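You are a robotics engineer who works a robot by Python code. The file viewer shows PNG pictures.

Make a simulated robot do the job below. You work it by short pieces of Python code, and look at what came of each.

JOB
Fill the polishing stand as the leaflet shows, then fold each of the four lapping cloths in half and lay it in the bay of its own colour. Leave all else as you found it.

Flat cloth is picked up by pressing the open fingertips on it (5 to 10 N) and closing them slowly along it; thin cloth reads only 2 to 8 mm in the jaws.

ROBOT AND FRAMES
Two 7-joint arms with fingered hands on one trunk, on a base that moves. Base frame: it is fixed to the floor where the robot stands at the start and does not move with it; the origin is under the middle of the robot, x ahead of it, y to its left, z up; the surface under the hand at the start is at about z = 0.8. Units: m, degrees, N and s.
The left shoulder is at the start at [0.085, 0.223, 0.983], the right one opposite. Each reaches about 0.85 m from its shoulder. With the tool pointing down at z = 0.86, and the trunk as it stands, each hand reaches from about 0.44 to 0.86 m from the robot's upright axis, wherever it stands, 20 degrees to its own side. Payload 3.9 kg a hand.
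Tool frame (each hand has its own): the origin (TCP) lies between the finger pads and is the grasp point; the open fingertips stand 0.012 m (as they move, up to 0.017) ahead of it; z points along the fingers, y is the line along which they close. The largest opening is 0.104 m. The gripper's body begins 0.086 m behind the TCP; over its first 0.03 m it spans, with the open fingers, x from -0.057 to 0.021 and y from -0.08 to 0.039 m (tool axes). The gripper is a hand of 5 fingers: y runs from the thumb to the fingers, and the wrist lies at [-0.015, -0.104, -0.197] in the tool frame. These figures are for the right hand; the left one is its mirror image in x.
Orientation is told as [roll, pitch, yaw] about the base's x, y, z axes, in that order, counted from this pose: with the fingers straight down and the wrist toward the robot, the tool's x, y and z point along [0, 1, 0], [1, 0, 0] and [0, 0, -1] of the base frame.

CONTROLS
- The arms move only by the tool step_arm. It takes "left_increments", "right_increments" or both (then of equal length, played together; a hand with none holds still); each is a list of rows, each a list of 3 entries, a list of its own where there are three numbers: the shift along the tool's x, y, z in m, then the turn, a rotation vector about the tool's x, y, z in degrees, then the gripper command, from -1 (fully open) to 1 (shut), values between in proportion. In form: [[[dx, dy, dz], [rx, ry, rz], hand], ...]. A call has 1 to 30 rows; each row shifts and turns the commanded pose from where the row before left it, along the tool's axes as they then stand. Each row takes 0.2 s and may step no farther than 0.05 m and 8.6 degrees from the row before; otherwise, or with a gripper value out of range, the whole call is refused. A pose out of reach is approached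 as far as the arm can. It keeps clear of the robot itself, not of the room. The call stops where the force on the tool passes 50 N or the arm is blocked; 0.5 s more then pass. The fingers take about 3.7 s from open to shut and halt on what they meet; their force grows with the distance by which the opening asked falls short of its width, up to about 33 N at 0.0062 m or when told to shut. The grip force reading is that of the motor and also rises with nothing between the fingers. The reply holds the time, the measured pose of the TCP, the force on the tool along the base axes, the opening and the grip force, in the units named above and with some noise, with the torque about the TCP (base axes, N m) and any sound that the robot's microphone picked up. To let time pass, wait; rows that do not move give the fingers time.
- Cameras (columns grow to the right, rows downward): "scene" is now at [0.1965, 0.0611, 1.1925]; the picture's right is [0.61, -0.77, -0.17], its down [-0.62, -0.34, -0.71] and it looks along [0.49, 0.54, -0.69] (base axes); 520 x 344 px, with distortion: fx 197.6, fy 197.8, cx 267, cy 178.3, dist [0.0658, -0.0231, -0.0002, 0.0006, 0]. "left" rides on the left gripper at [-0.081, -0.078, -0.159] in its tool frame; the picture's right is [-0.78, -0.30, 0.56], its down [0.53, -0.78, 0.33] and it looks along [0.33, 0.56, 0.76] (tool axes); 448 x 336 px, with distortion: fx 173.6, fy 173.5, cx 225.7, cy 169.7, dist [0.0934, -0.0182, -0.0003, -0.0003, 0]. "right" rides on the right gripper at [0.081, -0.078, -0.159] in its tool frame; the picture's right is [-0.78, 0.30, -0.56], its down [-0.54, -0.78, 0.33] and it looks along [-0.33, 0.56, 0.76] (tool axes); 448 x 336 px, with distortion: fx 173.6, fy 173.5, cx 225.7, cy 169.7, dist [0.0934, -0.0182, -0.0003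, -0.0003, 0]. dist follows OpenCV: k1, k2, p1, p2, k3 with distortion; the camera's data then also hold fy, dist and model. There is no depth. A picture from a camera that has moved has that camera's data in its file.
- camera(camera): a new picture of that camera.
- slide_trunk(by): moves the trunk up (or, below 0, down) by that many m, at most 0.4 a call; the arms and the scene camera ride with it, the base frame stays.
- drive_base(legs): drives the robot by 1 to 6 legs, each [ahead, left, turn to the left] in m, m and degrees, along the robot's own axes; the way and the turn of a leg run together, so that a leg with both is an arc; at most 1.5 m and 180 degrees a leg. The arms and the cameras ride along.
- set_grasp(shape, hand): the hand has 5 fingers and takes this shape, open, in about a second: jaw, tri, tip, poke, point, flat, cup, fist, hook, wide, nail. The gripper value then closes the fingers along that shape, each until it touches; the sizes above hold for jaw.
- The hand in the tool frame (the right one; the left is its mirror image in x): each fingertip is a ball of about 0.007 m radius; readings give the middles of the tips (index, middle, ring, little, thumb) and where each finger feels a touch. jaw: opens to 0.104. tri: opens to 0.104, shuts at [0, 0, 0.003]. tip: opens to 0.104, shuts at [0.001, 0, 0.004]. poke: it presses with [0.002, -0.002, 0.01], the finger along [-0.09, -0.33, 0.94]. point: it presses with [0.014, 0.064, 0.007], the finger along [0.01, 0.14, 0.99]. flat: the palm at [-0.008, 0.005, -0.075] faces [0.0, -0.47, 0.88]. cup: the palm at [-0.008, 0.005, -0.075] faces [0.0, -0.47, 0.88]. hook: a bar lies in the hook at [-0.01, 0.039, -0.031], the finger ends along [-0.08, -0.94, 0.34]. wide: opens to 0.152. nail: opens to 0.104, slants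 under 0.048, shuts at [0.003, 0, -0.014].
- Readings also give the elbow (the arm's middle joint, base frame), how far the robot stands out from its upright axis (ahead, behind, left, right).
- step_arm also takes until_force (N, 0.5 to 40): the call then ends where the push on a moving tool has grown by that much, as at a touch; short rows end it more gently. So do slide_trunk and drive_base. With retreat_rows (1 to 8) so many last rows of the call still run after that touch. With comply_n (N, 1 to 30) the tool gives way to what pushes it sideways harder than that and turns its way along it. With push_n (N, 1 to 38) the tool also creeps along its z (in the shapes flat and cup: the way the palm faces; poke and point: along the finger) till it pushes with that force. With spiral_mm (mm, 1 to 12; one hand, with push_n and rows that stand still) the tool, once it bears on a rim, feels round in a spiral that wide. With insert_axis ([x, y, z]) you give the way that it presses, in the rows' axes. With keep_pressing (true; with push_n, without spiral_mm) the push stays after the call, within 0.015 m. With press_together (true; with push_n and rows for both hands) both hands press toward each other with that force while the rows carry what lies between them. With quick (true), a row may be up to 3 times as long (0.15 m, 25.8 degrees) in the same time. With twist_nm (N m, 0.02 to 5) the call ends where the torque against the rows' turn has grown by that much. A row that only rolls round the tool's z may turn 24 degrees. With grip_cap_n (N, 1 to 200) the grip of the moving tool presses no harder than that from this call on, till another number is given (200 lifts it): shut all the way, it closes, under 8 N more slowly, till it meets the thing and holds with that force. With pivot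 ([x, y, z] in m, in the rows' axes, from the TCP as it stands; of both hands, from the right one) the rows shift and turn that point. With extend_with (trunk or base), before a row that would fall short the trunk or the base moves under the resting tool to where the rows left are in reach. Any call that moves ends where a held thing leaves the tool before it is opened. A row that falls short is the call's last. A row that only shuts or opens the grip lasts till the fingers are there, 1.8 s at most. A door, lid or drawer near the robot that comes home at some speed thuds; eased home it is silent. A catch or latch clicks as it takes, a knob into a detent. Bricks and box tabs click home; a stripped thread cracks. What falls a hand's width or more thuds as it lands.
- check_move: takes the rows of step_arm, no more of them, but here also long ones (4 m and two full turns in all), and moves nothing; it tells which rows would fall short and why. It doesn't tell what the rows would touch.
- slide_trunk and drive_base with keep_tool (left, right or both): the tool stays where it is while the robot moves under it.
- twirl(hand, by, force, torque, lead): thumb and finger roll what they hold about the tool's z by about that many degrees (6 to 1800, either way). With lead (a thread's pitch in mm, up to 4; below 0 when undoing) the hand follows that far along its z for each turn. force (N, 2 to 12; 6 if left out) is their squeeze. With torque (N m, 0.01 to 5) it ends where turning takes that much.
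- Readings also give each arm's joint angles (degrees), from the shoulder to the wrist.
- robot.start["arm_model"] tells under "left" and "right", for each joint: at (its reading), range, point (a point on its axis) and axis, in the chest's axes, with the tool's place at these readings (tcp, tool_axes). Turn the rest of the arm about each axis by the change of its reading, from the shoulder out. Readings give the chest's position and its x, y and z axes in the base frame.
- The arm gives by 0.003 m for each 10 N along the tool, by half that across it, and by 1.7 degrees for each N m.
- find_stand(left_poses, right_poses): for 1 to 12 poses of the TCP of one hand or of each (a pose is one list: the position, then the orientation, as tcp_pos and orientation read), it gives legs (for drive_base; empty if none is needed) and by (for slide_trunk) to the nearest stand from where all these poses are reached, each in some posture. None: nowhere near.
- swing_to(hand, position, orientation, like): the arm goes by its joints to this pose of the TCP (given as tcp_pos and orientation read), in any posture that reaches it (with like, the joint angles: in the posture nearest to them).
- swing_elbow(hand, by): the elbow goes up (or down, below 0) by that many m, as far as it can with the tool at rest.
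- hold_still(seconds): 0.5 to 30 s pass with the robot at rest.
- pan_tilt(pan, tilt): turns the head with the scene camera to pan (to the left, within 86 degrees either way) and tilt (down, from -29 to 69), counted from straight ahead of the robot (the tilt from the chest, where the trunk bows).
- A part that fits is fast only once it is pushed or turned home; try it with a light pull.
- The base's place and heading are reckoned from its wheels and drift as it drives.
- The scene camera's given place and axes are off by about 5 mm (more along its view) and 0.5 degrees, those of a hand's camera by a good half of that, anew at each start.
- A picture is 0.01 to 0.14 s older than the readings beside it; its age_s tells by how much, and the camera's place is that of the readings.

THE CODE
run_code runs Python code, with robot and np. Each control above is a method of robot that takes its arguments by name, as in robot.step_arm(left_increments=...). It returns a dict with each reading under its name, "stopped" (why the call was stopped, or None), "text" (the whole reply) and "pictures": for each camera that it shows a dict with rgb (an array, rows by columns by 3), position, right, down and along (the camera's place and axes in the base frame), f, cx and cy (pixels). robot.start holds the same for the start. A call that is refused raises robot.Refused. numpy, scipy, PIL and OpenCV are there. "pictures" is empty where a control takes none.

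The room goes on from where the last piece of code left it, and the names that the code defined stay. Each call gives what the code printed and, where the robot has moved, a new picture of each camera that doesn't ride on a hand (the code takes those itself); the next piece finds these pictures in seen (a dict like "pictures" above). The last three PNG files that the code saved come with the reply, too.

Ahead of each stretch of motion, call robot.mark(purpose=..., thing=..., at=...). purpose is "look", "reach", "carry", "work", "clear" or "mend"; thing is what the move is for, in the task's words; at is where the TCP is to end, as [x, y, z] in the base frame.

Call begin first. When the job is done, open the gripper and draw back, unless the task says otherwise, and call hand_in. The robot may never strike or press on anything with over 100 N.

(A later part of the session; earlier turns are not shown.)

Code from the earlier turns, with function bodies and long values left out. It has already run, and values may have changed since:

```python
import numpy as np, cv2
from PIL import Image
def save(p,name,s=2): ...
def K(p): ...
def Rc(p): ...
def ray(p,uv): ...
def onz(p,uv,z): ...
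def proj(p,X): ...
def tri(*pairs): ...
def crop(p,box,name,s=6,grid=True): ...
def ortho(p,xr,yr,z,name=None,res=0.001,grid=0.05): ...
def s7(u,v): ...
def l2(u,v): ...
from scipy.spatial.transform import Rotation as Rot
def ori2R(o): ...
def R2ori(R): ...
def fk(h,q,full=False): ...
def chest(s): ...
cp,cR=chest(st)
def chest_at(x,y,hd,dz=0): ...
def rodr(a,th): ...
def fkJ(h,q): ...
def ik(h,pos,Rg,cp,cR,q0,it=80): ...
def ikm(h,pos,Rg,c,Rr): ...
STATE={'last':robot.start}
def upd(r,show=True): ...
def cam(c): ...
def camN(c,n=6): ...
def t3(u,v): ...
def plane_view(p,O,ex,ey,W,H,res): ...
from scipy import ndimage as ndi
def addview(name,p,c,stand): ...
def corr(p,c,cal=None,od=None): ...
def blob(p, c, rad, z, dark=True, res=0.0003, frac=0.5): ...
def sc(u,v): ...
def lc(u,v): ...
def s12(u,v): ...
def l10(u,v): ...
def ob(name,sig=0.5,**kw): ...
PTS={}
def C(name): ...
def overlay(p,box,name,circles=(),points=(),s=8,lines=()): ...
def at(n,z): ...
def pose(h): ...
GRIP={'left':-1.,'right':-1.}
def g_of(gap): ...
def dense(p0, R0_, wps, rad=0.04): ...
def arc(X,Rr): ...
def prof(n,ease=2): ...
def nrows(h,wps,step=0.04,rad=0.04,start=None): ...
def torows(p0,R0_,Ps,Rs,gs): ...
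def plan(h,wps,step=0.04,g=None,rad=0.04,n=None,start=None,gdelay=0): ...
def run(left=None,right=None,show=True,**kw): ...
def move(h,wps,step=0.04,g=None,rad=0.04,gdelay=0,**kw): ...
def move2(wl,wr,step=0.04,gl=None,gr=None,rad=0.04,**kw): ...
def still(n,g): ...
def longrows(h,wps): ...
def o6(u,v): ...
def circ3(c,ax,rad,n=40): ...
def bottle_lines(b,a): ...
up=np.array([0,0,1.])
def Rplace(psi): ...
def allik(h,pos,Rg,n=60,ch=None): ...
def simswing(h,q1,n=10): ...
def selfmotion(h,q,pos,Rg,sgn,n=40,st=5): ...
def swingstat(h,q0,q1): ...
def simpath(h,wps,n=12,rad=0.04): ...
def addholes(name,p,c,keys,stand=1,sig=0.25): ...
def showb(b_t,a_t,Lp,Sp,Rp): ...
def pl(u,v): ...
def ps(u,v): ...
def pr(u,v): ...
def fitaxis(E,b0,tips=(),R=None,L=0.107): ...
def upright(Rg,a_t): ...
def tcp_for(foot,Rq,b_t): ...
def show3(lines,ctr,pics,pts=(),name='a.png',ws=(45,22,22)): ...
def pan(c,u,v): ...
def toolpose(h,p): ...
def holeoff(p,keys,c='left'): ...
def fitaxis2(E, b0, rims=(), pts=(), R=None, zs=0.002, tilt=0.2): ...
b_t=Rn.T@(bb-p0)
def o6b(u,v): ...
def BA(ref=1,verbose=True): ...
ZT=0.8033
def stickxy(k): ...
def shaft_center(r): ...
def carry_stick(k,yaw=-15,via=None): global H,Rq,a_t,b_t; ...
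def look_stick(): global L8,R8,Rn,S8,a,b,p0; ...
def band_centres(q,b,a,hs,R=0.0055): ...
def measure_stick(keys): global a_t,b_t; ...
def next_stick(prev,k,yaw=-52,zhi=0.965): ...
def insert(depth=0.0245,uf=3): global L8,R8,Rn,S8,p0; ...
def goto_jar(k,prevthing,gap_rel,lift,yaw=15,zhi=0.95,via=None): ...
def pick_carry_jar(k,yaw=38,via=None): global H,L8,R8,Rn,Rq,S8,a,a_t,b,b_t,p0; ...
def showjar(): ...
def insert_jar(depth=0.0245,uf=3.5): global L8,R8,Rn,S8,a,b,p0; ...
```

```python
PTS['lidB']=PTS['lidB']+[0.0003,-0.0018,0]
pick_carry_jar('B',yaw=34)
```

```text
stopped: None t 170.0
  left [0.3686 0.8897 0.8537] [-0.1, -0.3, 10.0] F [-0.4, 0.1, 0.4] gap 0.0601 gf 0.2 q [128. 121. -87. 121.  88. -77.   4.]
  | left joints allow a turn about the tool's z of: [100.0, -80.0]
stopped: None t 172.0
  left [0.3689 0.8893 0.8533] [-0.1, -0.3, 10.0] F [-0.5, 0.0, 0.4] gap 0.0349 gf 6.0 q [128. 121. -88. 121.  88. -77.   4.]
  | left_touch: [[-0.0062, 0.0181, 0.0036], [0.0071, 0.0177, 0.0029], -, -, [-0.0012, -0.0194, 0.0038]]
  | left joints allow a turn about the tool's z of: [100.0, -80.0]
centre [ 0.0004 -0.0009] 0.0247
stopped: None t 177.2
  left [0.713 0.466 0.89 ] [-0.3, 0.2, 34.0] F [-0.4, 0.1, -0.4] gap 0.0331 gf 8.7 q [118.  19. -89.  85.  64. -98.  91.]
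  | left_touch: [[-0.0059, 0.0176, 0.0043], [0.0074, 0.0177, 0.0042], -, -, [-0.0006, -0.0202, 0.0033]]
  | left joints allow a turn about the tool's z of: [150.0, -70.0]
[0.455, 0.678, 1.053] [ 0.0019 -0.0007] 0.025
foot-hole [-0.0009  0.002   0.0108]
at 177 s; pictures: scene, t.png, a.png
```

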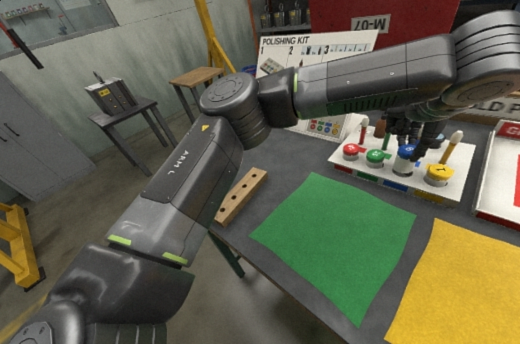

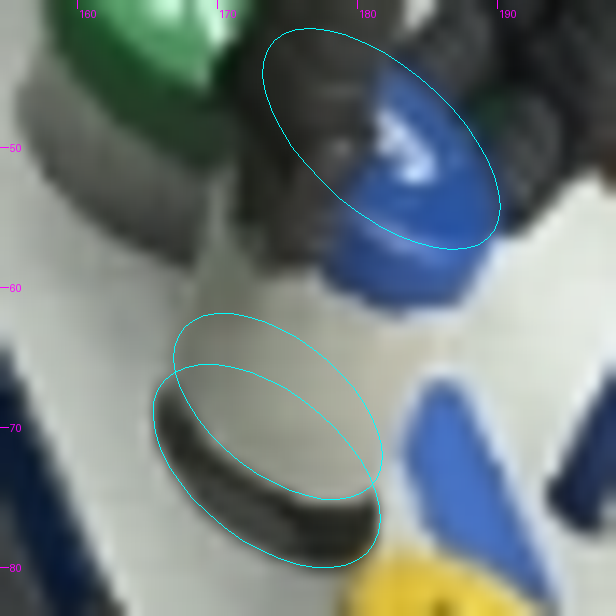

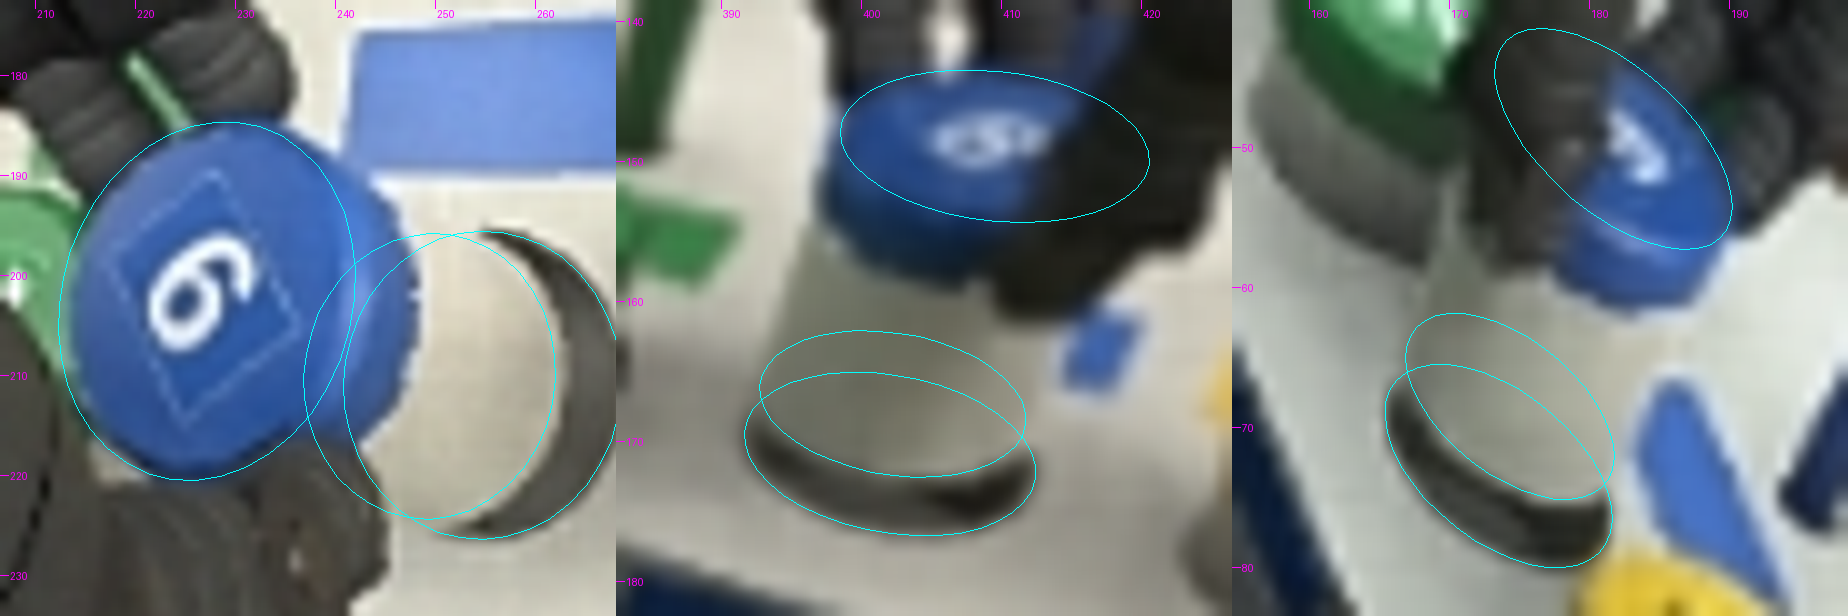

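```python
b_t[:2]=[0.0008,-0.0012]
r=insert_jar()
Sx,Rx=camN('scene',3),camN('right',3)
ortho(corr(Sx,'scene'),(0.3,1.05),(-0.1,0.75),ZT,'b.png',res=0.001)
ortho(corr(Rx,'right'),(0.3,1.05),(-0.5,0.6),ZT,'c.png',res=0.001)
```

```text
stopped: stopped in row 9 (left hand): the force on the tool changed by as much as was asked; the commanded pose now lies on the row's line, as far along as the tool got t 179.8
  left [0.7143 0.4648 0.8571] [0.4, -0.2, 34.0] F [-0.4, 0.2, 1.5] gap 0.0319 gf 9.1 q [115.  19. -90.  86.  62. -97.  93.]
  | left_touch: [[-0.0066, 0.0173, 0.0038], [0.0065, 0.0176, 0.0041], -, -, [-0.0016, -0.0198, 0.0033]]
  | left joints allow a turn about the tool's z of: [150.0, -80.0]
  | stopped in row 9 (left hand): the force on the tool changed by as much as was asked; the commanded pose now lies on the row's line, as far along as the tool got
foot [  0.5   0.4 -22.1]
at 180 s; pictures: scene, a.png, b.png, c.png
```

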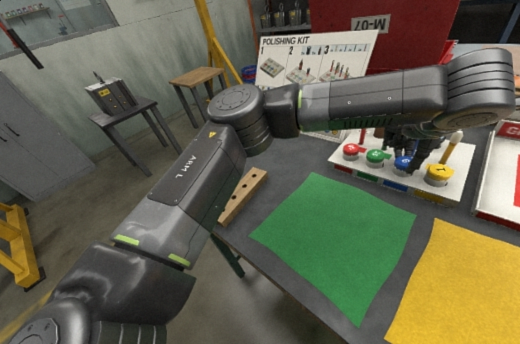

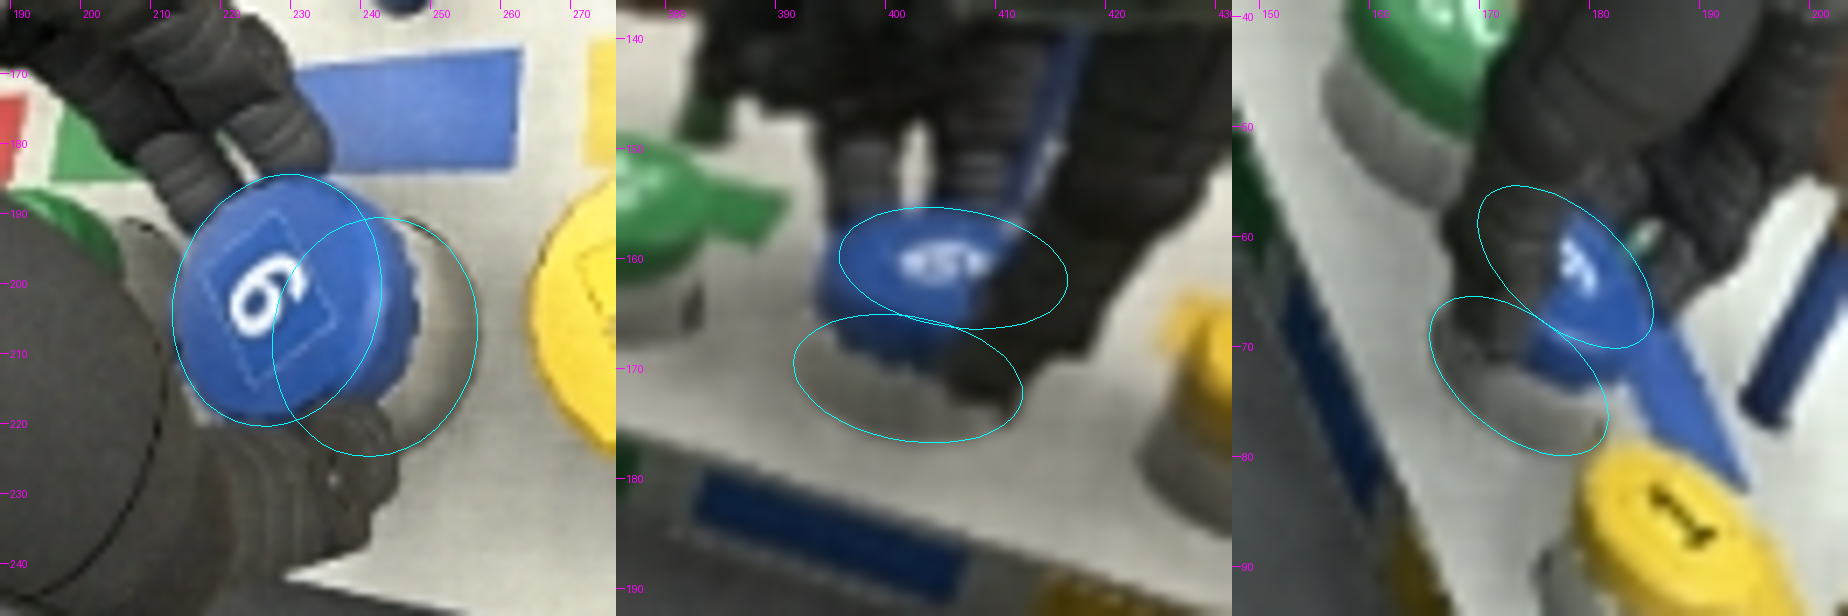

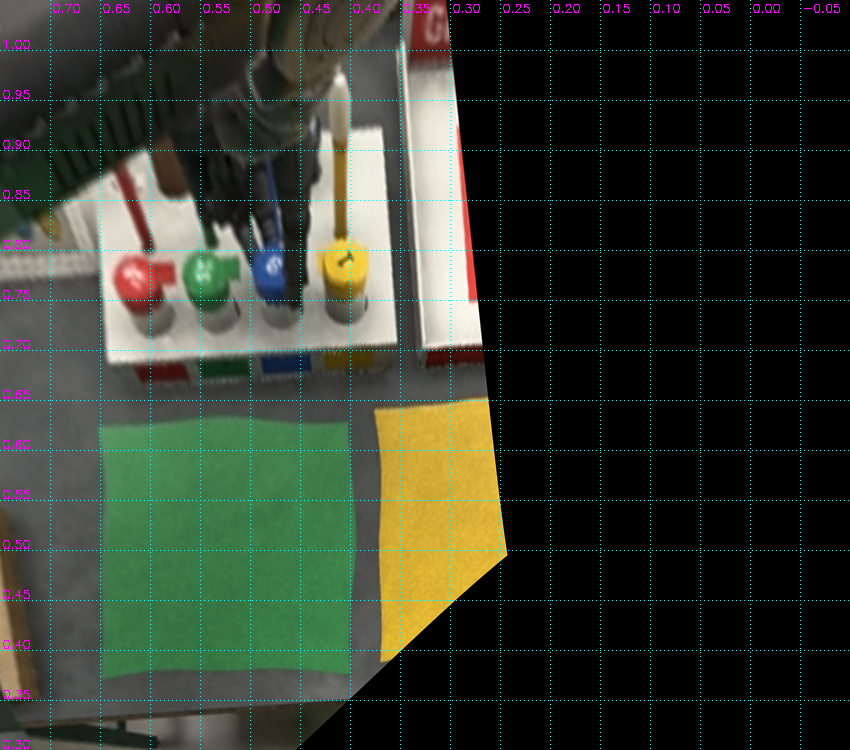

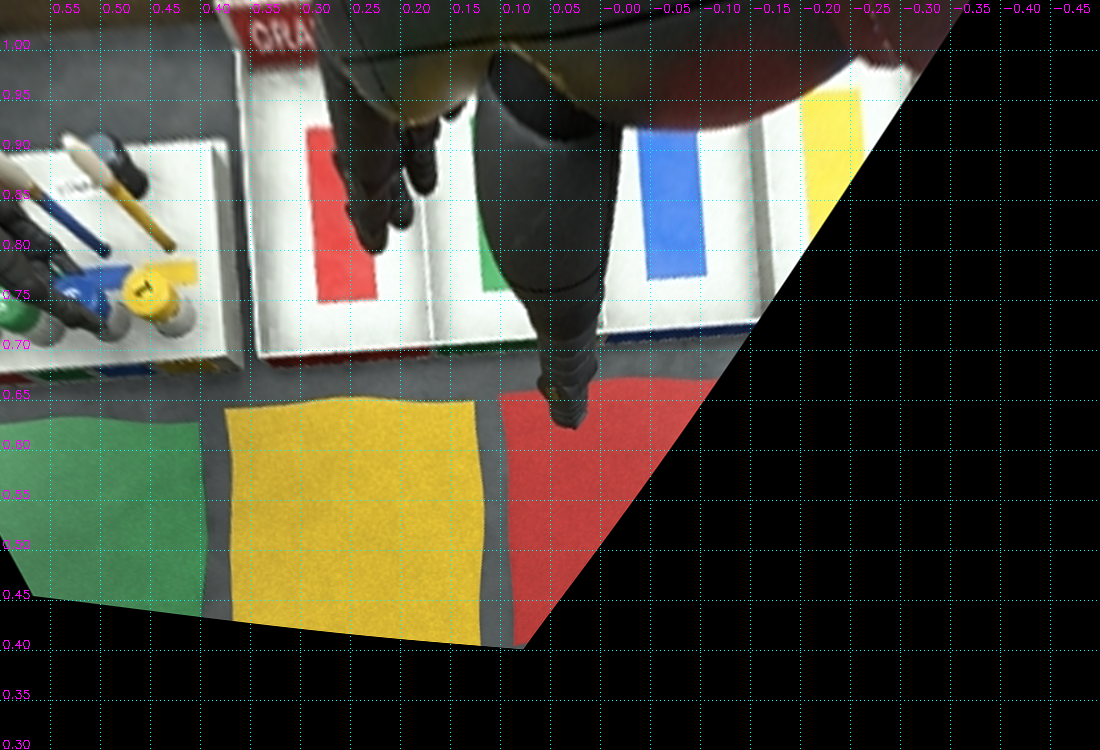

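```python
CH0=(np.array([0.049,0.002,0.9935]),cR)
def Rhand(h,yaw,lean=0,tilt=0,hd=0):
    # yaw about z; lean: fingers point ahead; tilt>0: hand's top leans to the right (-y)
    return Rot.from_euler('z',hd,degrees=True).as_matrix()@Rot.from_euler('x',tilt,degrees=True).as_matrix()@Rot.from_euler('y',-lean,degrees=True).as_matrix()@ori2R([0,0,yaw])
SEED={'left':np.array([120,50,-85,100,100,-70,-20.]),'right':np.array([120,50,-85,100,100,-70,-20.])}
def feas(h,pos,Rg,ch=CH0):
    best=None
    for s in (SEED[h],[120,15,-90,60,90,-50,0],[130,90,-80,120,130,-80,-50]):
        q,e=ik(h,pos,Rg,*ch,s)
        if best is None or e<best[1]: best=(q,e)
        if e<5e-4: break
    return best
print('pinch, left hand yaw -90')
for x in (0.30,0.34,0.38,0.53):
    print(x,[('%.2f'%y,'%.3f'%feas('left',[x,y,0.815],Rhand('left',-90))[1],int(feas('left',[x,y,0.815],Rhand('left',-90))[0][3])) for y in (-0.2,-0.1,0,0.1,0.2)])
print(feas('left',[0.34,0.19,0.815],Rhand('left',-90))[0].round(),feas('right',[0.51,0.19,0.815],Rhand('right',90))[0].round(),feas('right',[0.51,0.19,0.815],Rhand('right',90))[1])
print('far hand (right): max x')
for yaw,lean,tilt in ((90,0,0),(90,20,0),(90,30,0),(70,20,0),(90,20,25),(70,20,25),(70,30,25),(90,30,25),(90,20,-25)):
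    out=[]
    for y in (-0.2,-0.1,0,0.1):
        x=0.55
        while feas('right',[x+0.01,y,0.84],Rhand('right',yaw,lean,tilt))[1]<1e-3: x+=0.01
        out.append(round(x,2))
    print(yaw,lean,tilt,out)
print('near hand (left): max x')
for yaw,lean,tilt in ((-90,0,0),(-90,0,25),(-90,15,25),(-75,15,25)):
    out=[]
    for y in (-0.2,-0.1,0,0.1):
        x=0.40
        while feas('left',[x+0.01,y,0.84],Rhand('left',yaw,lean,tilt))[1]<1e-3: x+=0.01
        out.append(round(x,2))
    print(yaw,lean,tilt,out)
```

```text
pinch, left hand yaw -90
0.3 [('-0.20', '0.000', 110), ('-0.10', '0.000', 127), ('0.00', '0.000', 138), ('0.10', '0.012', 141), ('0.20', '0.003', 141)]
0.34 [('-0.20', '0.000', 104), ('-0.10', '0.000', 120), ('0.00', '0.000', 131), ('0.10', '0.000', 136), ('0.20', '0.000', 134)]
0.38 [('-0.20', '0.000', 97), ('-0.10', '0.000', 113), ('0.00', '0.000', 123), ('0.10', '0.000', 128), ('0.20', '0.000', 126)]
0.53 [('-0.20', '0.000', 62), ('-0.10', '0.000', 79), ('0.00', '0.000', 89), ('0.10', '0.000', 93), ('0.20', '0.000', 92)]
[107.  77. -85. 135. 116. -63. -37.] [107.  -1. -87.  71. 103. -59. -21.] 0.00027383781413754723
far hand (right): max x
90 0 0 [0.69, 0.7, 0.69, 0.66]
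90 20 0 [0.76, 0.77, 0.75, 0.73]
90 30 0 [0.79, 0.8, 0.79, 0.76]
70 20 0 [0.8, 0.8, 0.79, 0.76]
90 20 25 [0.75, 0.77, 0.77, 0.75]
70 20 25 [0.78, 0.8, 0.8, 0.78]
70 30 25 [0.81, 0.83, 0.83, 0.81]
90 30 25 [0.78, 0.8, 0.8, 0.78]
90 20 -25 [0.76, 0.75, 0.73, 0.68]
near hand (left): max x
-90 0 0 [0.6, 0.66, 0.69, 0.7]
-90 0 25 [0.48, 0.61, 0.66, 0.68]
-90 15 25 [0.53, 0.66, 0.71, 0.74]
-75 15 25 [0.57, 0.69, 0.74, 0.76]
at 180 s; pictures: none, as the robot has not moved
```

```python
c,Rr=chest(STATE['last'])
for tgt in ([0.60,0.33,0.96],[0.60,0.45,0.93]):
    q1,e=ik('right',tgt,Rhand('right',88,5),c,Rr,[112,20,-87,95,103,-70,-10]); print(q1.round(),e); simswing('right',q1)
HUE={'g':(45,85),'y':(18,32),'r':(170,186),'b':(100,120)}
def cmask(im,k):
    hsv=cv2.cvtColor(im,cv2.COLOR_RGB2HSV).astype(int); hh=hsv[...,0]; lo,hi=HUE[k]
    return (((hh>=lo)&(hh<=hi))|(hh+180<=hi))&(hsv[...,1]>85)&(hsv[...,2]>40)
def outline(q,k,ctr,z=None,half=0.19,res=0.001):
    z=ZT+0.001 if z is None else z
    im=ortho(q,(ctr[0]-half,ctr[0]+half),(ctr[1]-half,ctr[1]+half),z,res=res); m=cmask(im,k)
    m=ndi.binary_opening(m,iterations=2); lab,n=ndi.label(m); i=np.argmax(np.bincount(lab.ravel())[1:])+1; m=ndi.binary_fill_holes(lab==i)
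    rr,cc=np.nonzero(m); return np.c_[ctr[0]+half-rr*res,ctr[1]+half-cc*res],im,m
def profile(X,hd=0):
    Rz=rodr(up,np.radians(hd))[:2,:2]; U=X@Rz; u0,u1=np.percentile(U[:,0],[0.8,99.2]); out=[]
    for u in np.linspace(u0+0.015,u1-0.015,9):
        v=U[np.abs(U[:,0]-u)<0.003,1]; out.append([u,v.max(),v.min(),(v.max()+v.min())/2,v.max()-v.min()])
    return np.array(out),U
X,im,m=outline(corr(Sx,'scene'),'g',(0.5,0.525)); pr_,U=profile(X); print(pr_.round(4),X.mean(0))
v=U[np.abs(U[:,1]-0.526)<0.003,0]; print(v.min(),v.max())
```

```text
[118.  36. -76.  97. 111. -73. -19.] 0.00012149561408787713
0.0 tcp [0.598 0.125 1.001] ori [ 0. -0. 45.] cam [0.486 0.126 1.16 ] elbow [ 0.368 -0.159  1.041]
0.1 tcp [0.565 0.224 1.049] ori [30. -8. 42.] cam [0.495 0.148 1.215] elbow [ 0.382 -0.149  1.044]
0.2 tcp [0.538 0.287 1.13 ] ori [64. -6. 36.] cam [0.525 0.147 1.264] elbow [ 0.395 -0.139  1.046]
0.3 tcp [0.541 0.312 1.219] ori [97.  6. 34.] cam [0.577 0.133 1.287] elbow [ 0.408 -0.128  1.048]
0.4 tcp [0.584 0.309 1.287] ori [132.  19.  43.] cam [0.635 0.122 1.269] elbow [ 0.42  -0.116  1.05 ]
0.5 tcp [0.655 0.295 1.308] ori [173.  28.  61.] cam [0.677 0.126 1.215] elbow [ 0.432 -0.104  1.051]
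0.6 tcp [0.726 0.289 1.273] ori [-145.   25.   82.] cam [0.682 0.148 1.146] elbow [ 0.443 -0.091  1.052]
0.7 tcp [0.767 0.296 1.192] ori [-107.   13.   95.] cam [0.649 0.18  1.089] elbow [ 0.454 -0.078  1.052]
0.8 tcp [0.757 0.313 1.093] ori [-72.   1.  98.] cam [0.593 0.211 1.065] elbow [ 0.464 -0.064  1.052]
0.9 tcp [0.695 0.329 1.008] ori [-38.  -5.  93.] cam [0.538 0.236 1.077] elbow [ 0.473 -0.05   1.051]
1.0 tcp [0.6  0.33 0.96] ori [-5. -0. 88.] cam [0.503 0.255 1.111] elbow [ 0.481 -0.035  1.05 ]
[117.  18. -80.  88. 103. -66. -12.] 7.478728335955777e-06
0.0 tcp [0.598 0.125 1.001] ori [ 0. -0. 45.] cam [0.486 0.126 1.16 ] elbow [ 0.368 -0.159  1.041]
0.1 tcp [0.568 0.231 1.045] ori [30. -7. 42.] cam [0.501 0.158 1.213] elbow [ 0.39  -0.143  1.046]
0.2 tcp [0.542 0.304 1.12 ] ori [63. -3. 37.] cam [0.537 0.17  1.261] elbow [ 0.41  -0.125  1.05 ]
0.3 tcp [0.545 0.344 1.203] ori [95.  9. 37.] cam [0.593 0.171 1.281] elbow [ 0.429 -0.106  1.054]
0.4 tcp [0.586 0.359 1.268] ori [131.  24.  47.] cam [0.654 0.177 1.26 ] elbow [ 0.447 -0.085  1.056]
0.5 tcp [0.655 0.367 1.288] ori [173.  31.  68.] cam [0.696 0.196 1.203] elbow [ 0.463 -0.063  1.057]
0.6 tcp [0.724 0.379 1.254] ori [-144.   27.   91.] cam [0.699 0.23  1.132] elbow [ 0.477 -0.04   1.058]
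0.7 tcp [0.764 0.401 1.176] ori [-107.   13.  104.] cam [0.662 0.27  1.073] elbow [ 0.489 -0.015  1.057]
0.8 tcp [0.755 0.427 1.076] ori [-72.  -1. 104.] cam [0.602 0.309 1.046] elbow [0.5   0.01  1.056]
0.9 tcp [0.695 0.446 0.986] ori [-38.  -7.  96.] cam [0.543 0.343 1.053] elbow [0.508 0.036 1.054]
1.0 tcp [0.6  0.45 0.93] ori [-5. -0. 88.] cam [0.503 0.375 1.081] elbow [0.515 0.063 1.051]
[[0.396  0.647  0.402  0.5245 0.245 ]
 [0.4228 0.646  0.402  0.524  0.244 ]
 [0.4495 0.647  0.4    0.5235 0.247 ]
 [0.4762 0.647  0.397  0.522  0.25  ]
 [0.503  0.646  0.395  0.5205 0.251 ]
 [0.5297 0.644  0.395  0.5195 0.249 ]
 [0.5565 0.643  0.398  0.5205 0.245 ]
 [0.5833 0.644  0.401  0.5225 0.243 ]
 [0.61   0.647  0.403  0.525  0.244 ]] [0.50245812 0.52227478]
0.37999999999999995 0.6309999999999999
at 180 s; pictures: none, as the robot has not moved
```

```python
p0,Rn=pose('left')
robot.mark(purpose="clear",thing="blue paste jar",at=[float(p0[0]),float(p0[1]),0.94])
r=run(left=still(1,g_of(0.048)),show=False)
p0,Rn=pose('left')
PN=np.array([0.418,0.5235]); PF=np.array([0.592,0.5228])
wl=[(p0+[0,0,0.08],Rn),([0.58,0.50,0.93],[0,0,-30]),([PN[0]+0.01,PN[1],0.89],[0,0,-86]),([PN[0],PN[1],0.86],[0,0,-90])]
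rows=plan('left',wl,step=0.04,rad=[0.025,0.05,0.02],g=g_of(0.048)); print(len(rows),max(np.linalg.norm(r_[1]) for r_ in rows))
t=robot.check_move(left_increments=rows)['text']; print(t)
simpath('left',wl,n=6)
if t.startswith('every'):
    robot.mark(purpose="reach",thing="green lapping cloth",at=[float(PN[0]),float(PN[1]),0.815])
    r=run(left=rows); print(r['left_elbow'])
    La,Sa,Ra=camN('left',2),camN('scene',3),camN('right',3)
    save(La,'a.png',2); crop(Ra,(110,0,260,140),'b.png',7)
```

```text
21 7.348905330766551
every row is in reach
left fingertips at the last pose, as now bent (base frame): [[0.409, 0.493, 0.856], [0.427, 0.493, 0.856], [0.443, 0.53, 0.917], [0.455, 0.532, 0.923], [0.418, 0.556, 0.856]]
[0.697 0.469 0.936] [121.  22. -85.  88.  67. -98.  83.] 0.0001 el [0.446 0.691 1.072] wr [0.596 0.435 1.133]
[0.647 0.482 0.933] [119.  35. -81. 105.  71. -89.  66.] 0.0002 el [0.412 0.755 1.057] wr [0.542 0.492 1.131]
[0.598 0.495 0.931] [116.  46. -76. 114.  81. -80.  44.] 0.0002 el [0.372 0.803 1.037] wr [0.506 0.547 1.128]
[0.54  0.506 0.919] [112.  56. -71. 121.  95. -73.  18.] 0.0002 el [0.332 0.837 1.015] wr [0.476 0.59  1.117]
[0.476 0.516 0.903] [107.  63. -67. 126. 110. -72.  -8.] 0.0001 el [0.296 0.858 0.997] wr [0.451 0.619 1.1  ]
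[0.418 0.524 0.86 ] [ 99.  68. -67. 132. 119. -72. -31.] 0.0 el [0.268 0.87  0.978] wr [0.433 0.628 1.057]
stopped: None t 186.8
  left [0.4184 0.5242 0.8595] [-0.1, -0.3, -90.1] F [-0.4, 0.1, 0.1] gap 0.0477 gf 0.1 q [ 99.  68. -66. 132. 119. -72. -31.]
  | left joints allow a turn about the tool's z of: [170.0, -30.0]
[0.269, 0.872, 0.976]
at 187 s; pictures: scene, a.png, b.png
```

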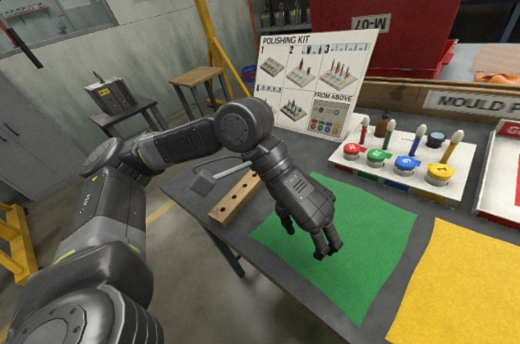

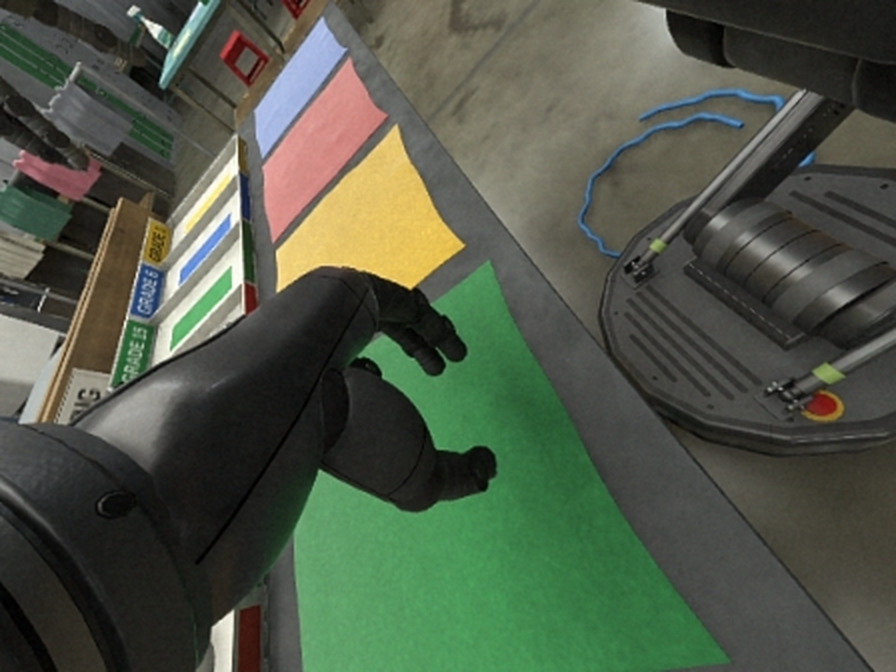

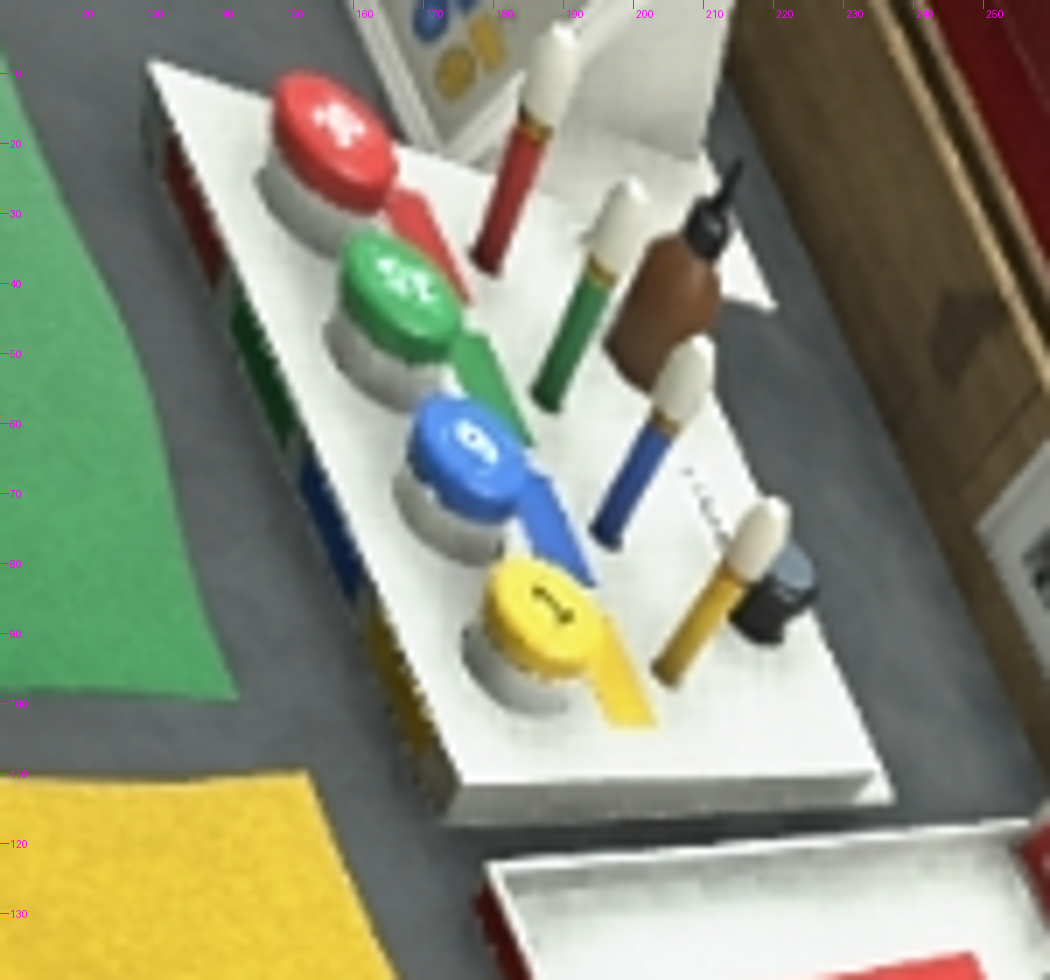

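```python
ims=[]
for q in (corr(La,'left'),C('R0'),C('L0')):
    ortho(q,(-0.4,0.9),(-0.7,0.8),0.003,'/tmp/t.png',res=0.0025,grid=0.1); ims.append(np.array(Image.open('/tmp/t.png')))
Image.fromarray(np.hstack(ims)).save('a.png')
crop(La,(270,0,448,240),'b.png',5)
```

```text
at 187 s; pictures: t.png, a.png, b.png
```

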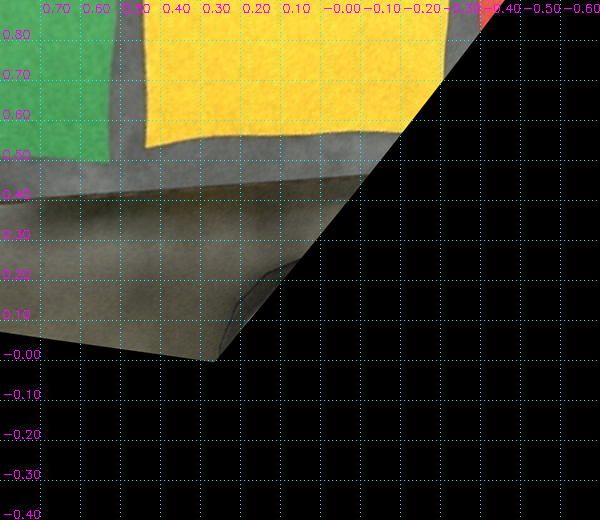

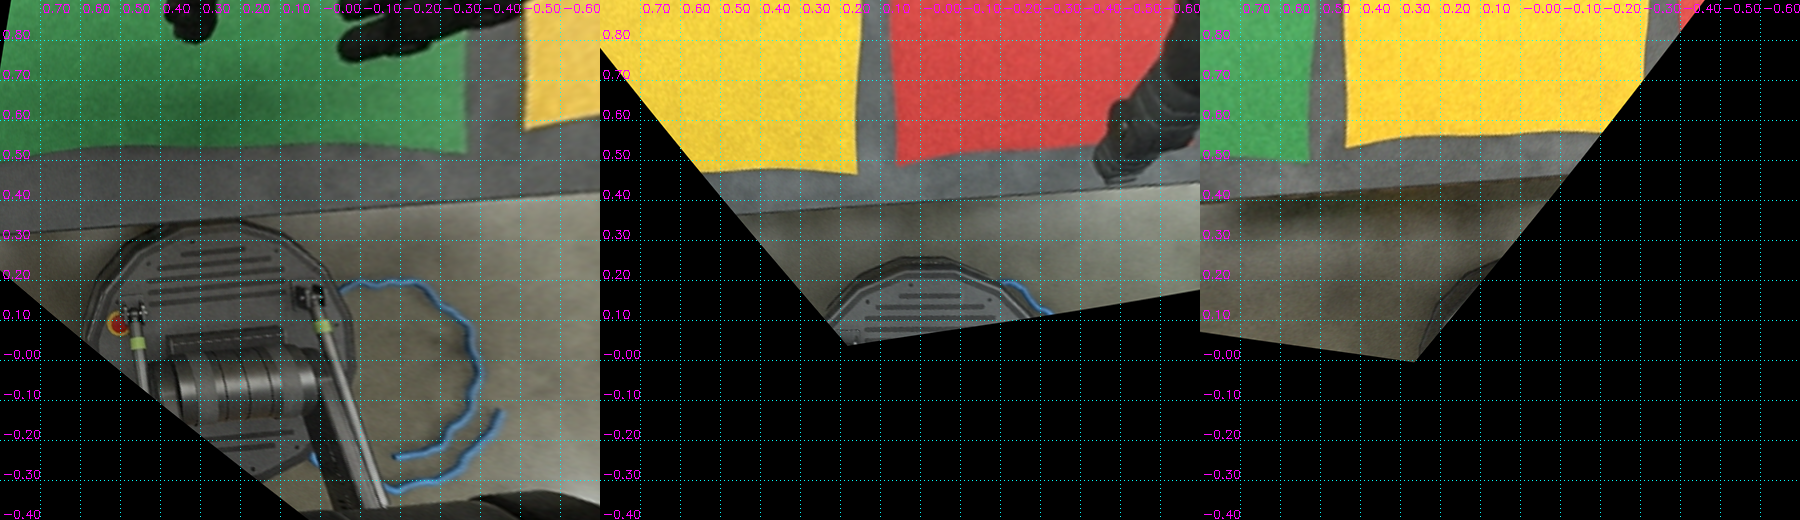

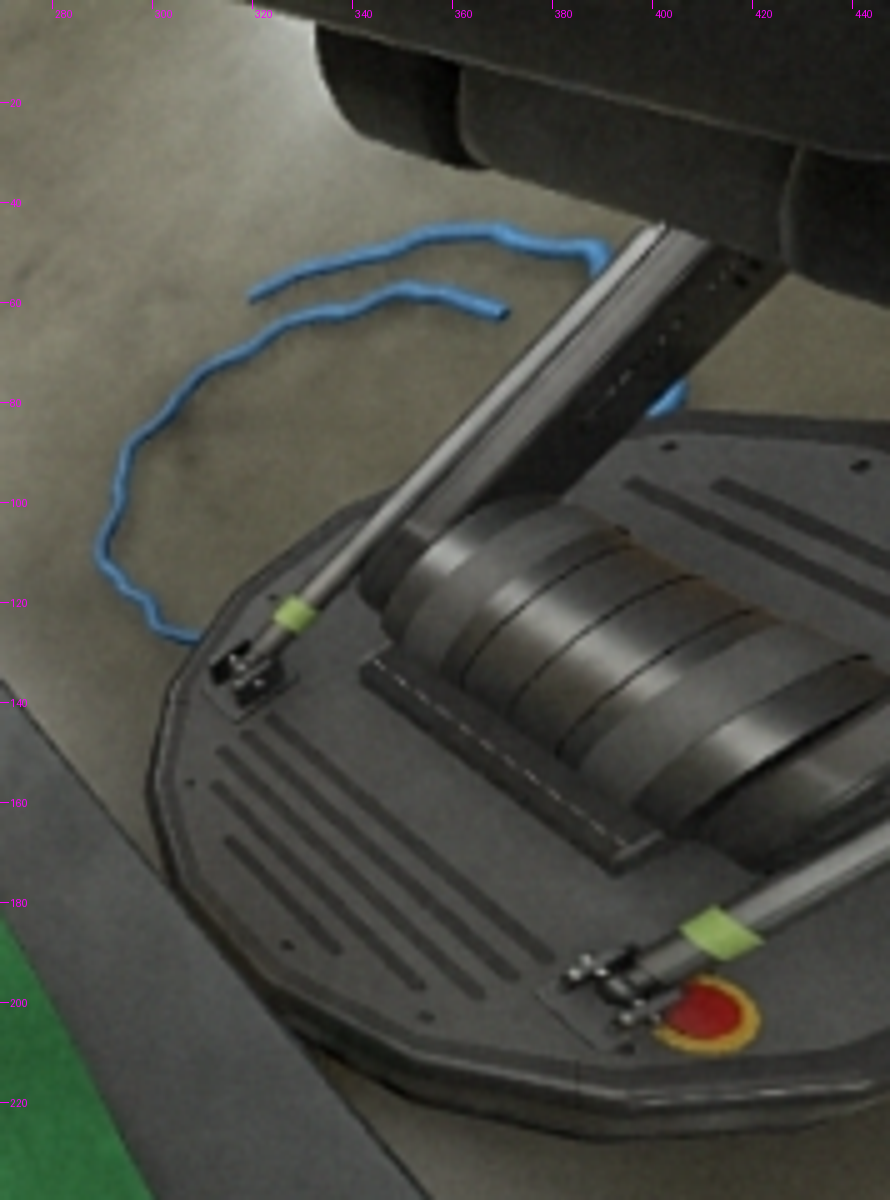

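```python
q=corr(La,'left')
for uv in ((333,8),(340,25),(362,14),(428,30),(440,28),(320,1),(428,48)):
    d=ray(q,uv)[0]; o=q['position']
    print(uv,[ (o+d*(yy-o[1])/d[1]).round(3).tolist() for yy in (0.45,0.33,0.22)])
robot.mark(purpose="reach",thing="green lapping cloth",at=[float(PF[0]),float(PF[1]),0.815])
r=upd(robot.set_grasp(shape='tri',hand='right'),False)
c,Rr=chest(STATE['last'])
tgt=[0.60,0.36,0.95]; Rg=Rhand('right',85,5)
q1,e=ik('right',tgt,Rg,c,Rr,[112,20,-87,95,103,-70,-10]); print(q1.round())
try:
    r=upd(robot.swing_to(hand='right',position=tgt,orientation=[float(a) for a in R2ori(Rg)],like=[float(a) for a in q1]))
except robot.Refused as ex: print('refused',ex)
```

```text
(333, 8) [[0.258, 0.45, 0.901], [0.193, 0.33, 0.812], [0.134, 0.22, 0.73]]
(340, 25) [[0.253, 0.45, 0.884], [0.185, 0.33, 0.781], [0.123, 0.22, 0.687]]
(362, 14) [[0.237, 0.45, 0.878], [0.156, 0.33, 0.77], [0.081, 0.22, 0.672]]
(428, 30) [[0.177, 0.45, 0.809], [0.048, 0.33, 0.646], [-0.07, 0.22, 0.496]]
(440, 28) [[0.165, 0.45, 0.8], [0.027, 0.33, 0.63], [-0.099, 0.22, 0.475]]
(320, 1) [[0.266, 0.45, 0.914], [0.208, 0.33, 0.834], [0.155, 0.22, 0.76]]
(428, 48) [[0.17, 0.45, 0.782], [0.036, 0.33, 0.598], [-0.086, 0.22, 0.429]]
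[118.  32. -78.  97. 107. -70. -13.]
stopped: None t 192.9
left pos [0.4182 0.525  0.8594] ori [-0.1, -0.3, -90.1] F [-0.5, 0.2, 0.1] gap 0.0477 gf 0.2 q [98.9, 68.0, -66.7, 132.1, 119.0, -72.1, -30.9]
right pos [0.5997 0.3605 0.9499] ori [-4.8, -0.4, 85.1] F [0.3, 0.2, 0.1] gap 0.1021 gf 0.1 q [119.3, 33.0, -79.4, 97.8, 108.5, -68.6, -13.7]
at 193 s; pictures: scene
```

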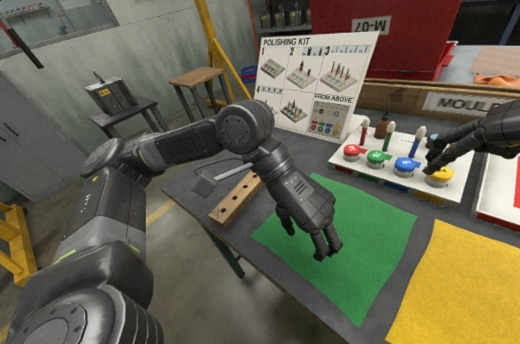

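```python
RL=Rhand('left',-90); RR_=Rhand('right',88,5)
wl=[([PN[0],PN[1],0.826],RL)]; wr=[([PF[0],PF[1]-0.02,0.89],RR_),([PF[0],PF[1],0.855],RR_),([PF[0],PF[1],0.826],RR_)]
n=nrows('right',wr,0.03,0.03)
rl,rr=plan('left',wl,n=n),plan('right',wr,n=n,rad=0.03,g=g_of(0.048))
t=robot.check_move(left_increments=rl,right_increments=rr)['text']; print(t)
if t.startswith('every'):
    r=run(left=rl,right=rr); print(r['left_fingertips'],r['right_fingertips'],r['right_elbow'])
    La,Sa,Ra=camN('left',2),camN('scene',2),camN('right',2)
    ims=[]
    for p,c_ in ((La,'left'),(Ra,'right'),(Sa,'scene')):
        ortho(corr(p,c_),(0.34,0.68),(0.36,0.70),ZT+0.001,'/tmp/t.png',res=0.0006,grid=0.05); ims.append(np.array(Image.open('/tmp/t.png')))
    Image.fromarray(np.hstack(ims)).save('a.png')
```

```text
every row is in reach
left fingertips at the last pose, as now bent (base frame): [[0.41, 0.491, 0.822], [0.427, 0.491, 0.822], [0.443, 0.529, 0.881], [0.455, 0.53, 0.888], [0.418, 0.554, 0.823]]
right fingertips at the last pose, as now bent (base frame): [[0.586, 0.581, 0.822], [0.604, 0.581, 0.823], [0.613, 0.513, 0.883], [0.624, 0.512, 0.89], [0.591, 0.462, 0.824]]
stopped: None t 195.7
  left [0.4186 0.5229 0.8256] [0.1, 0.0, -90.1] F [-0.3, 0.3, 0.0] gap 0.0477 gf 0.0 q [ 95.  68. -69. 134. 114. -69. -32.]
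  right [0.5926 0.5226 0.8255] [-5.0, 0.0, 87.7] F [0.4, 0.2, 0.3] gap 0.047 gf 0.0 q [110.   9. -90.  85.  94. -54.  -7.]
  | left joints allow a turn about the tool's z of: [180.0, -20.0]
  | right joints allow a turn about the tool's z of: [100.0, -70.0]
[[-0.008, 0.0312, 0.004], [0.0089, 0.0311, 0.004], [0.0253, -0.007, -0.0554], [0.0375, -0.0078, -0.0617], [0.0001, -0.0319, 0.0033]] [[0.0089, 0.031, 0.0035], [-0.0093, 0.0309, 0.0039], [-0.0251, -0.0076, -0.0562], [-0.0363, -0.0086, -0.062], [0.0, -0.0321, 0.0031]] [0.523, 0.12, 1.014]
at 196 s; pictures: scene, t.png, a.png
```

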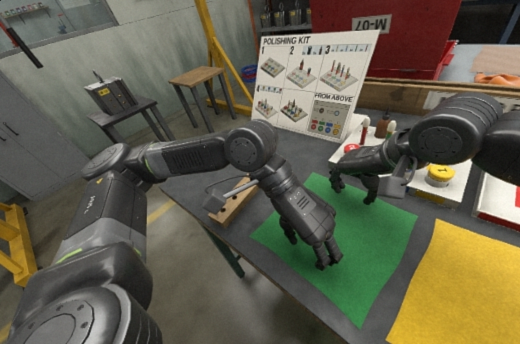

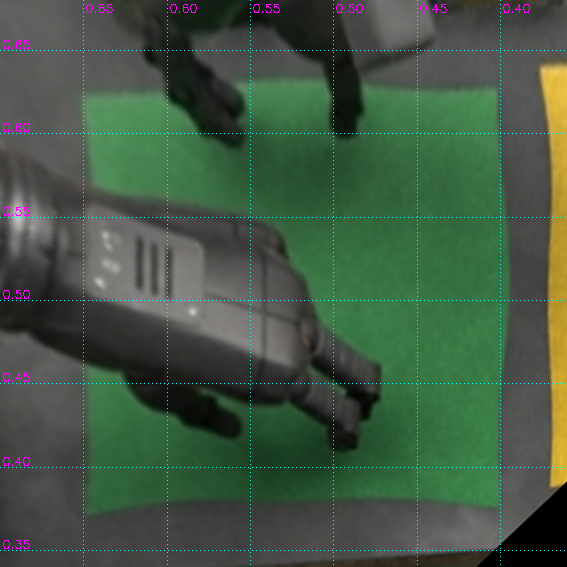

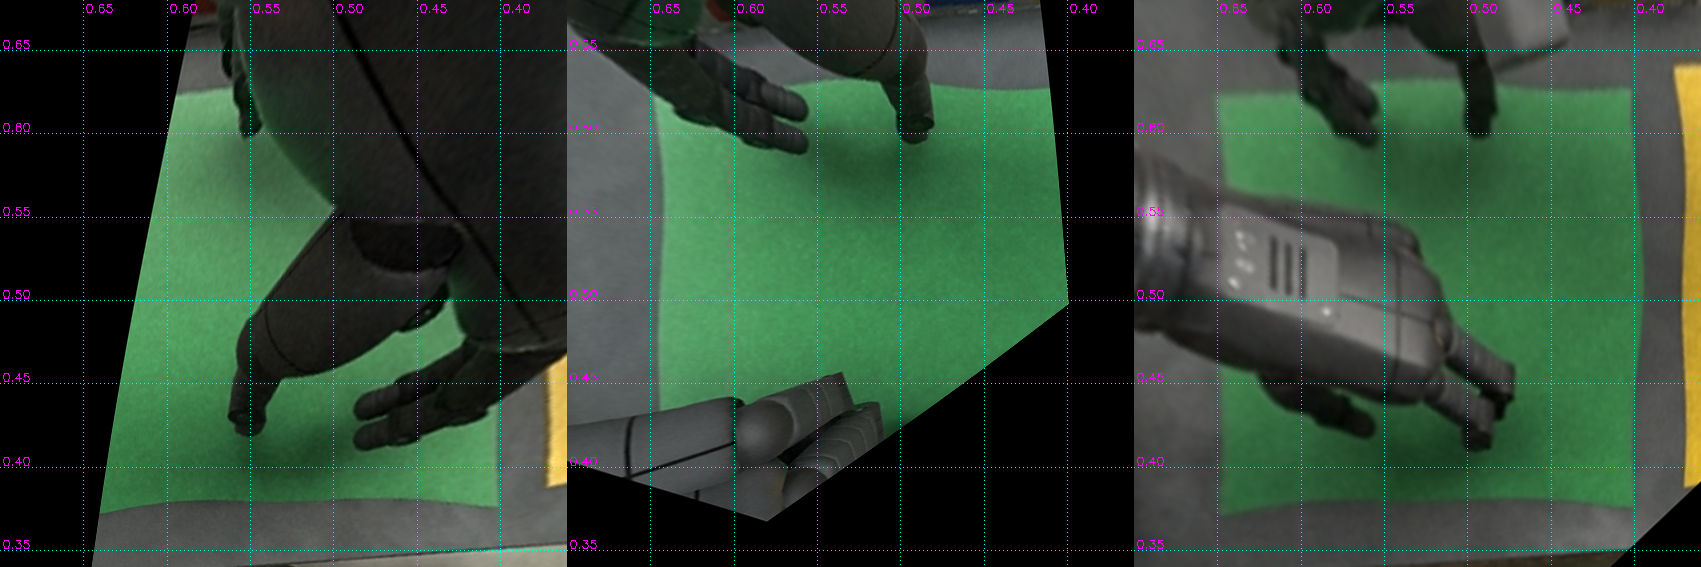

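```python
robot.mark(purpose="work",thing="green lapping cloth",at=[float(PN[0]),float(PN[1]),0.814])
def down2(dz,n):
    out={}
    for h in ('left','right'):
        p0,Rn=pose(h); out[h]=torows(p0,Rn,[p0-[0,0,dz*(i+1)/n] for i in range(n)],[Rn]*n,[GRIP[h]]*n)
    return out
r=run(**down2(0.014,4),until_force=3)
r=run(left=still(3,GRIP['left']),right=still(3,GRIP['right']),push_n=7)
print(r['left_fingertips'],r['right_fingertips'])
```

```text
stopped: None t 197.1
  left [0.4183 0.5217 0.8127] [0.2, -0.1, -90.0] F [0.7, 0.8, 1.9] gap 0.0475 gf 0.1 q [ 93.  69. -70. 134. 112. -67. -33.]
  right [0.5927 0.5227 0.8128] [-5.0, -0.1, 87.8] F [0.0, -0.2, 2.8] gap 0.0472 gf 0.0 q [109.   9. -90.  86.  93. -53.  -7.]
  | right_touch: [[0.0133, 0.032, 0.0118], -, -, -, -]
  | left joints allow a turn about the tool's z of: [180.0, -20.0]
  | right joints allow a turn about the tool's z of: [100.0, -80.0]
stopped: None t 198.2
  left [0.4185 0.5216 0.8122] [0.3, -0.3, -90.0] F [0.3, 0.8, 7.7] gap 0.0481 gf 0.0 q [ 92.  69. -70. 134. 112. -67. -33.]
  right [0.5927 0.5233 0.8124] [-4.9, -0.4, 87.8] F [-0.7, -0.3, 6.5] gap 0.0479 gf 0.1 q [109.   9. -90.  85.  93. -53.  -7.]
  | right_touch: [[0.0135, 0.0329, 0.0124], -, -, -, -]
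  | left joints allow a turn about the tool's z of: [180.0, -20.0]
  | right joints allow a turn about the tool's z of: [100.0, -80.0]
[[-0.0085, 0.0302, 0.0039], [0.0089, 0.0311, 0.004], [0.0253, -0.007, -0.0554], [0.0375, -0.0078, -0.0617], [0.0001, -0.0319, 0.0033]] [[0.0091, 0.0294, 0.0045], [-0.0093, 0.0309, 0.0039], [-0.0251, -0.0076, -0.0562], [-0.0363, -0.0086, -0.062], [0.0, -0.0321, 0.0031]]
at 198 s; pictures: scene
```

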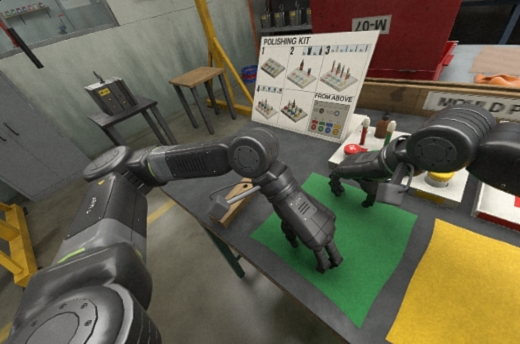

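```python
r=STATE['last']; print(r['text'])
La,Ra=camN('left',2),camN('right',2)
crop(La,(170,140,300,270),'/tmp/a.png',6); crop(Ra,(150,140,280,270),'/tmp/b.png',6)
Image.fromarray(np.hstack([np.array(Image.open('/tmp/a.png')),np.array(Image.open('/tmp/b.png'))])).save('a.png')
```

```text
clock: 198.2
left_tcp_pos: [0.4185, 0.5216, 0.8122]
left_orientation: [0.3, -0.3, -90.0]
left_ft_force: [0.3, 0.8, 7.7]
left_mean force: [0.52, 0.81, 6.0]
left_torque: [-0.26, -0.02, 0.04]
left_finger_gap: 0.0481
left_gripper_force: 0.0
left_shape: tri
left_fingertips: [[-0.0085, 0.0302, 0.0039], [0.0089, 0.0311, 0.004], [0.0253, -0.007, -0.0554], [0.0375, -0.0078, -0.0617], [0.0001, -0.0319, 0.0033]]
left_joint angles: [92.5, 68.6, -69.9, 134.0, 111.7, -67.1, -33.0]
left_elbow: [0.263, 0.873, 0.961]
right_tcp_pos: [0.5927, 0.5233, 0.8124]
right_orientation: [-4.9, -0.4, 87.8]
right_ft_force: [-0.7, -0.3, 6.5]
right_mean force: [-0.14, -0.25, 5.24]
right_torque: [0.11, 0.11, 0.05]
right_finger_gap: 0.0479
right_gripper_force: 0.1
right_shape: tri
right_fingertips: [[0.0091, 0.0294, 0.0045], [-0.0093, 0.0309, 0.0039], [-0.0251, -0.0076, -0.0562], [-0.0363, -0.0086, -0.062], [0.0, -0.0321, 0.0031]]
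right_touch: [[0.0135, 0.0329, 0.0124], -, -, -, -]
right_joint angles: [108.7, 8.6, -90.0, 85.4, 92.9, -53.0, -7.2]
right_elbow: [0.524, 0.119, 1.005]
left joints allow a turn about the tool's z of: [180.0, -20.0]
right joints allow a turn about the tool's z of: [100.0, -80.0]
trunk travel left (down, up): [-0.118, 0.273]
robot x, y, heading: [0.0923, 0.3354, 5.2]
stands out: [0.57, 0.44, 0.59, 0.31]
chest position: [0.1385, 0.3391, 0.9942]
chest axes: [[0.9611, 0.0875, -0.2619], [-0.091, 0.9959, -0.0012], [0.2607, 0.025, 0.9651]]
head pan, tilt: [39.5, 32.0]
at 198 s; pictures: a.png, b.png, a.png
```

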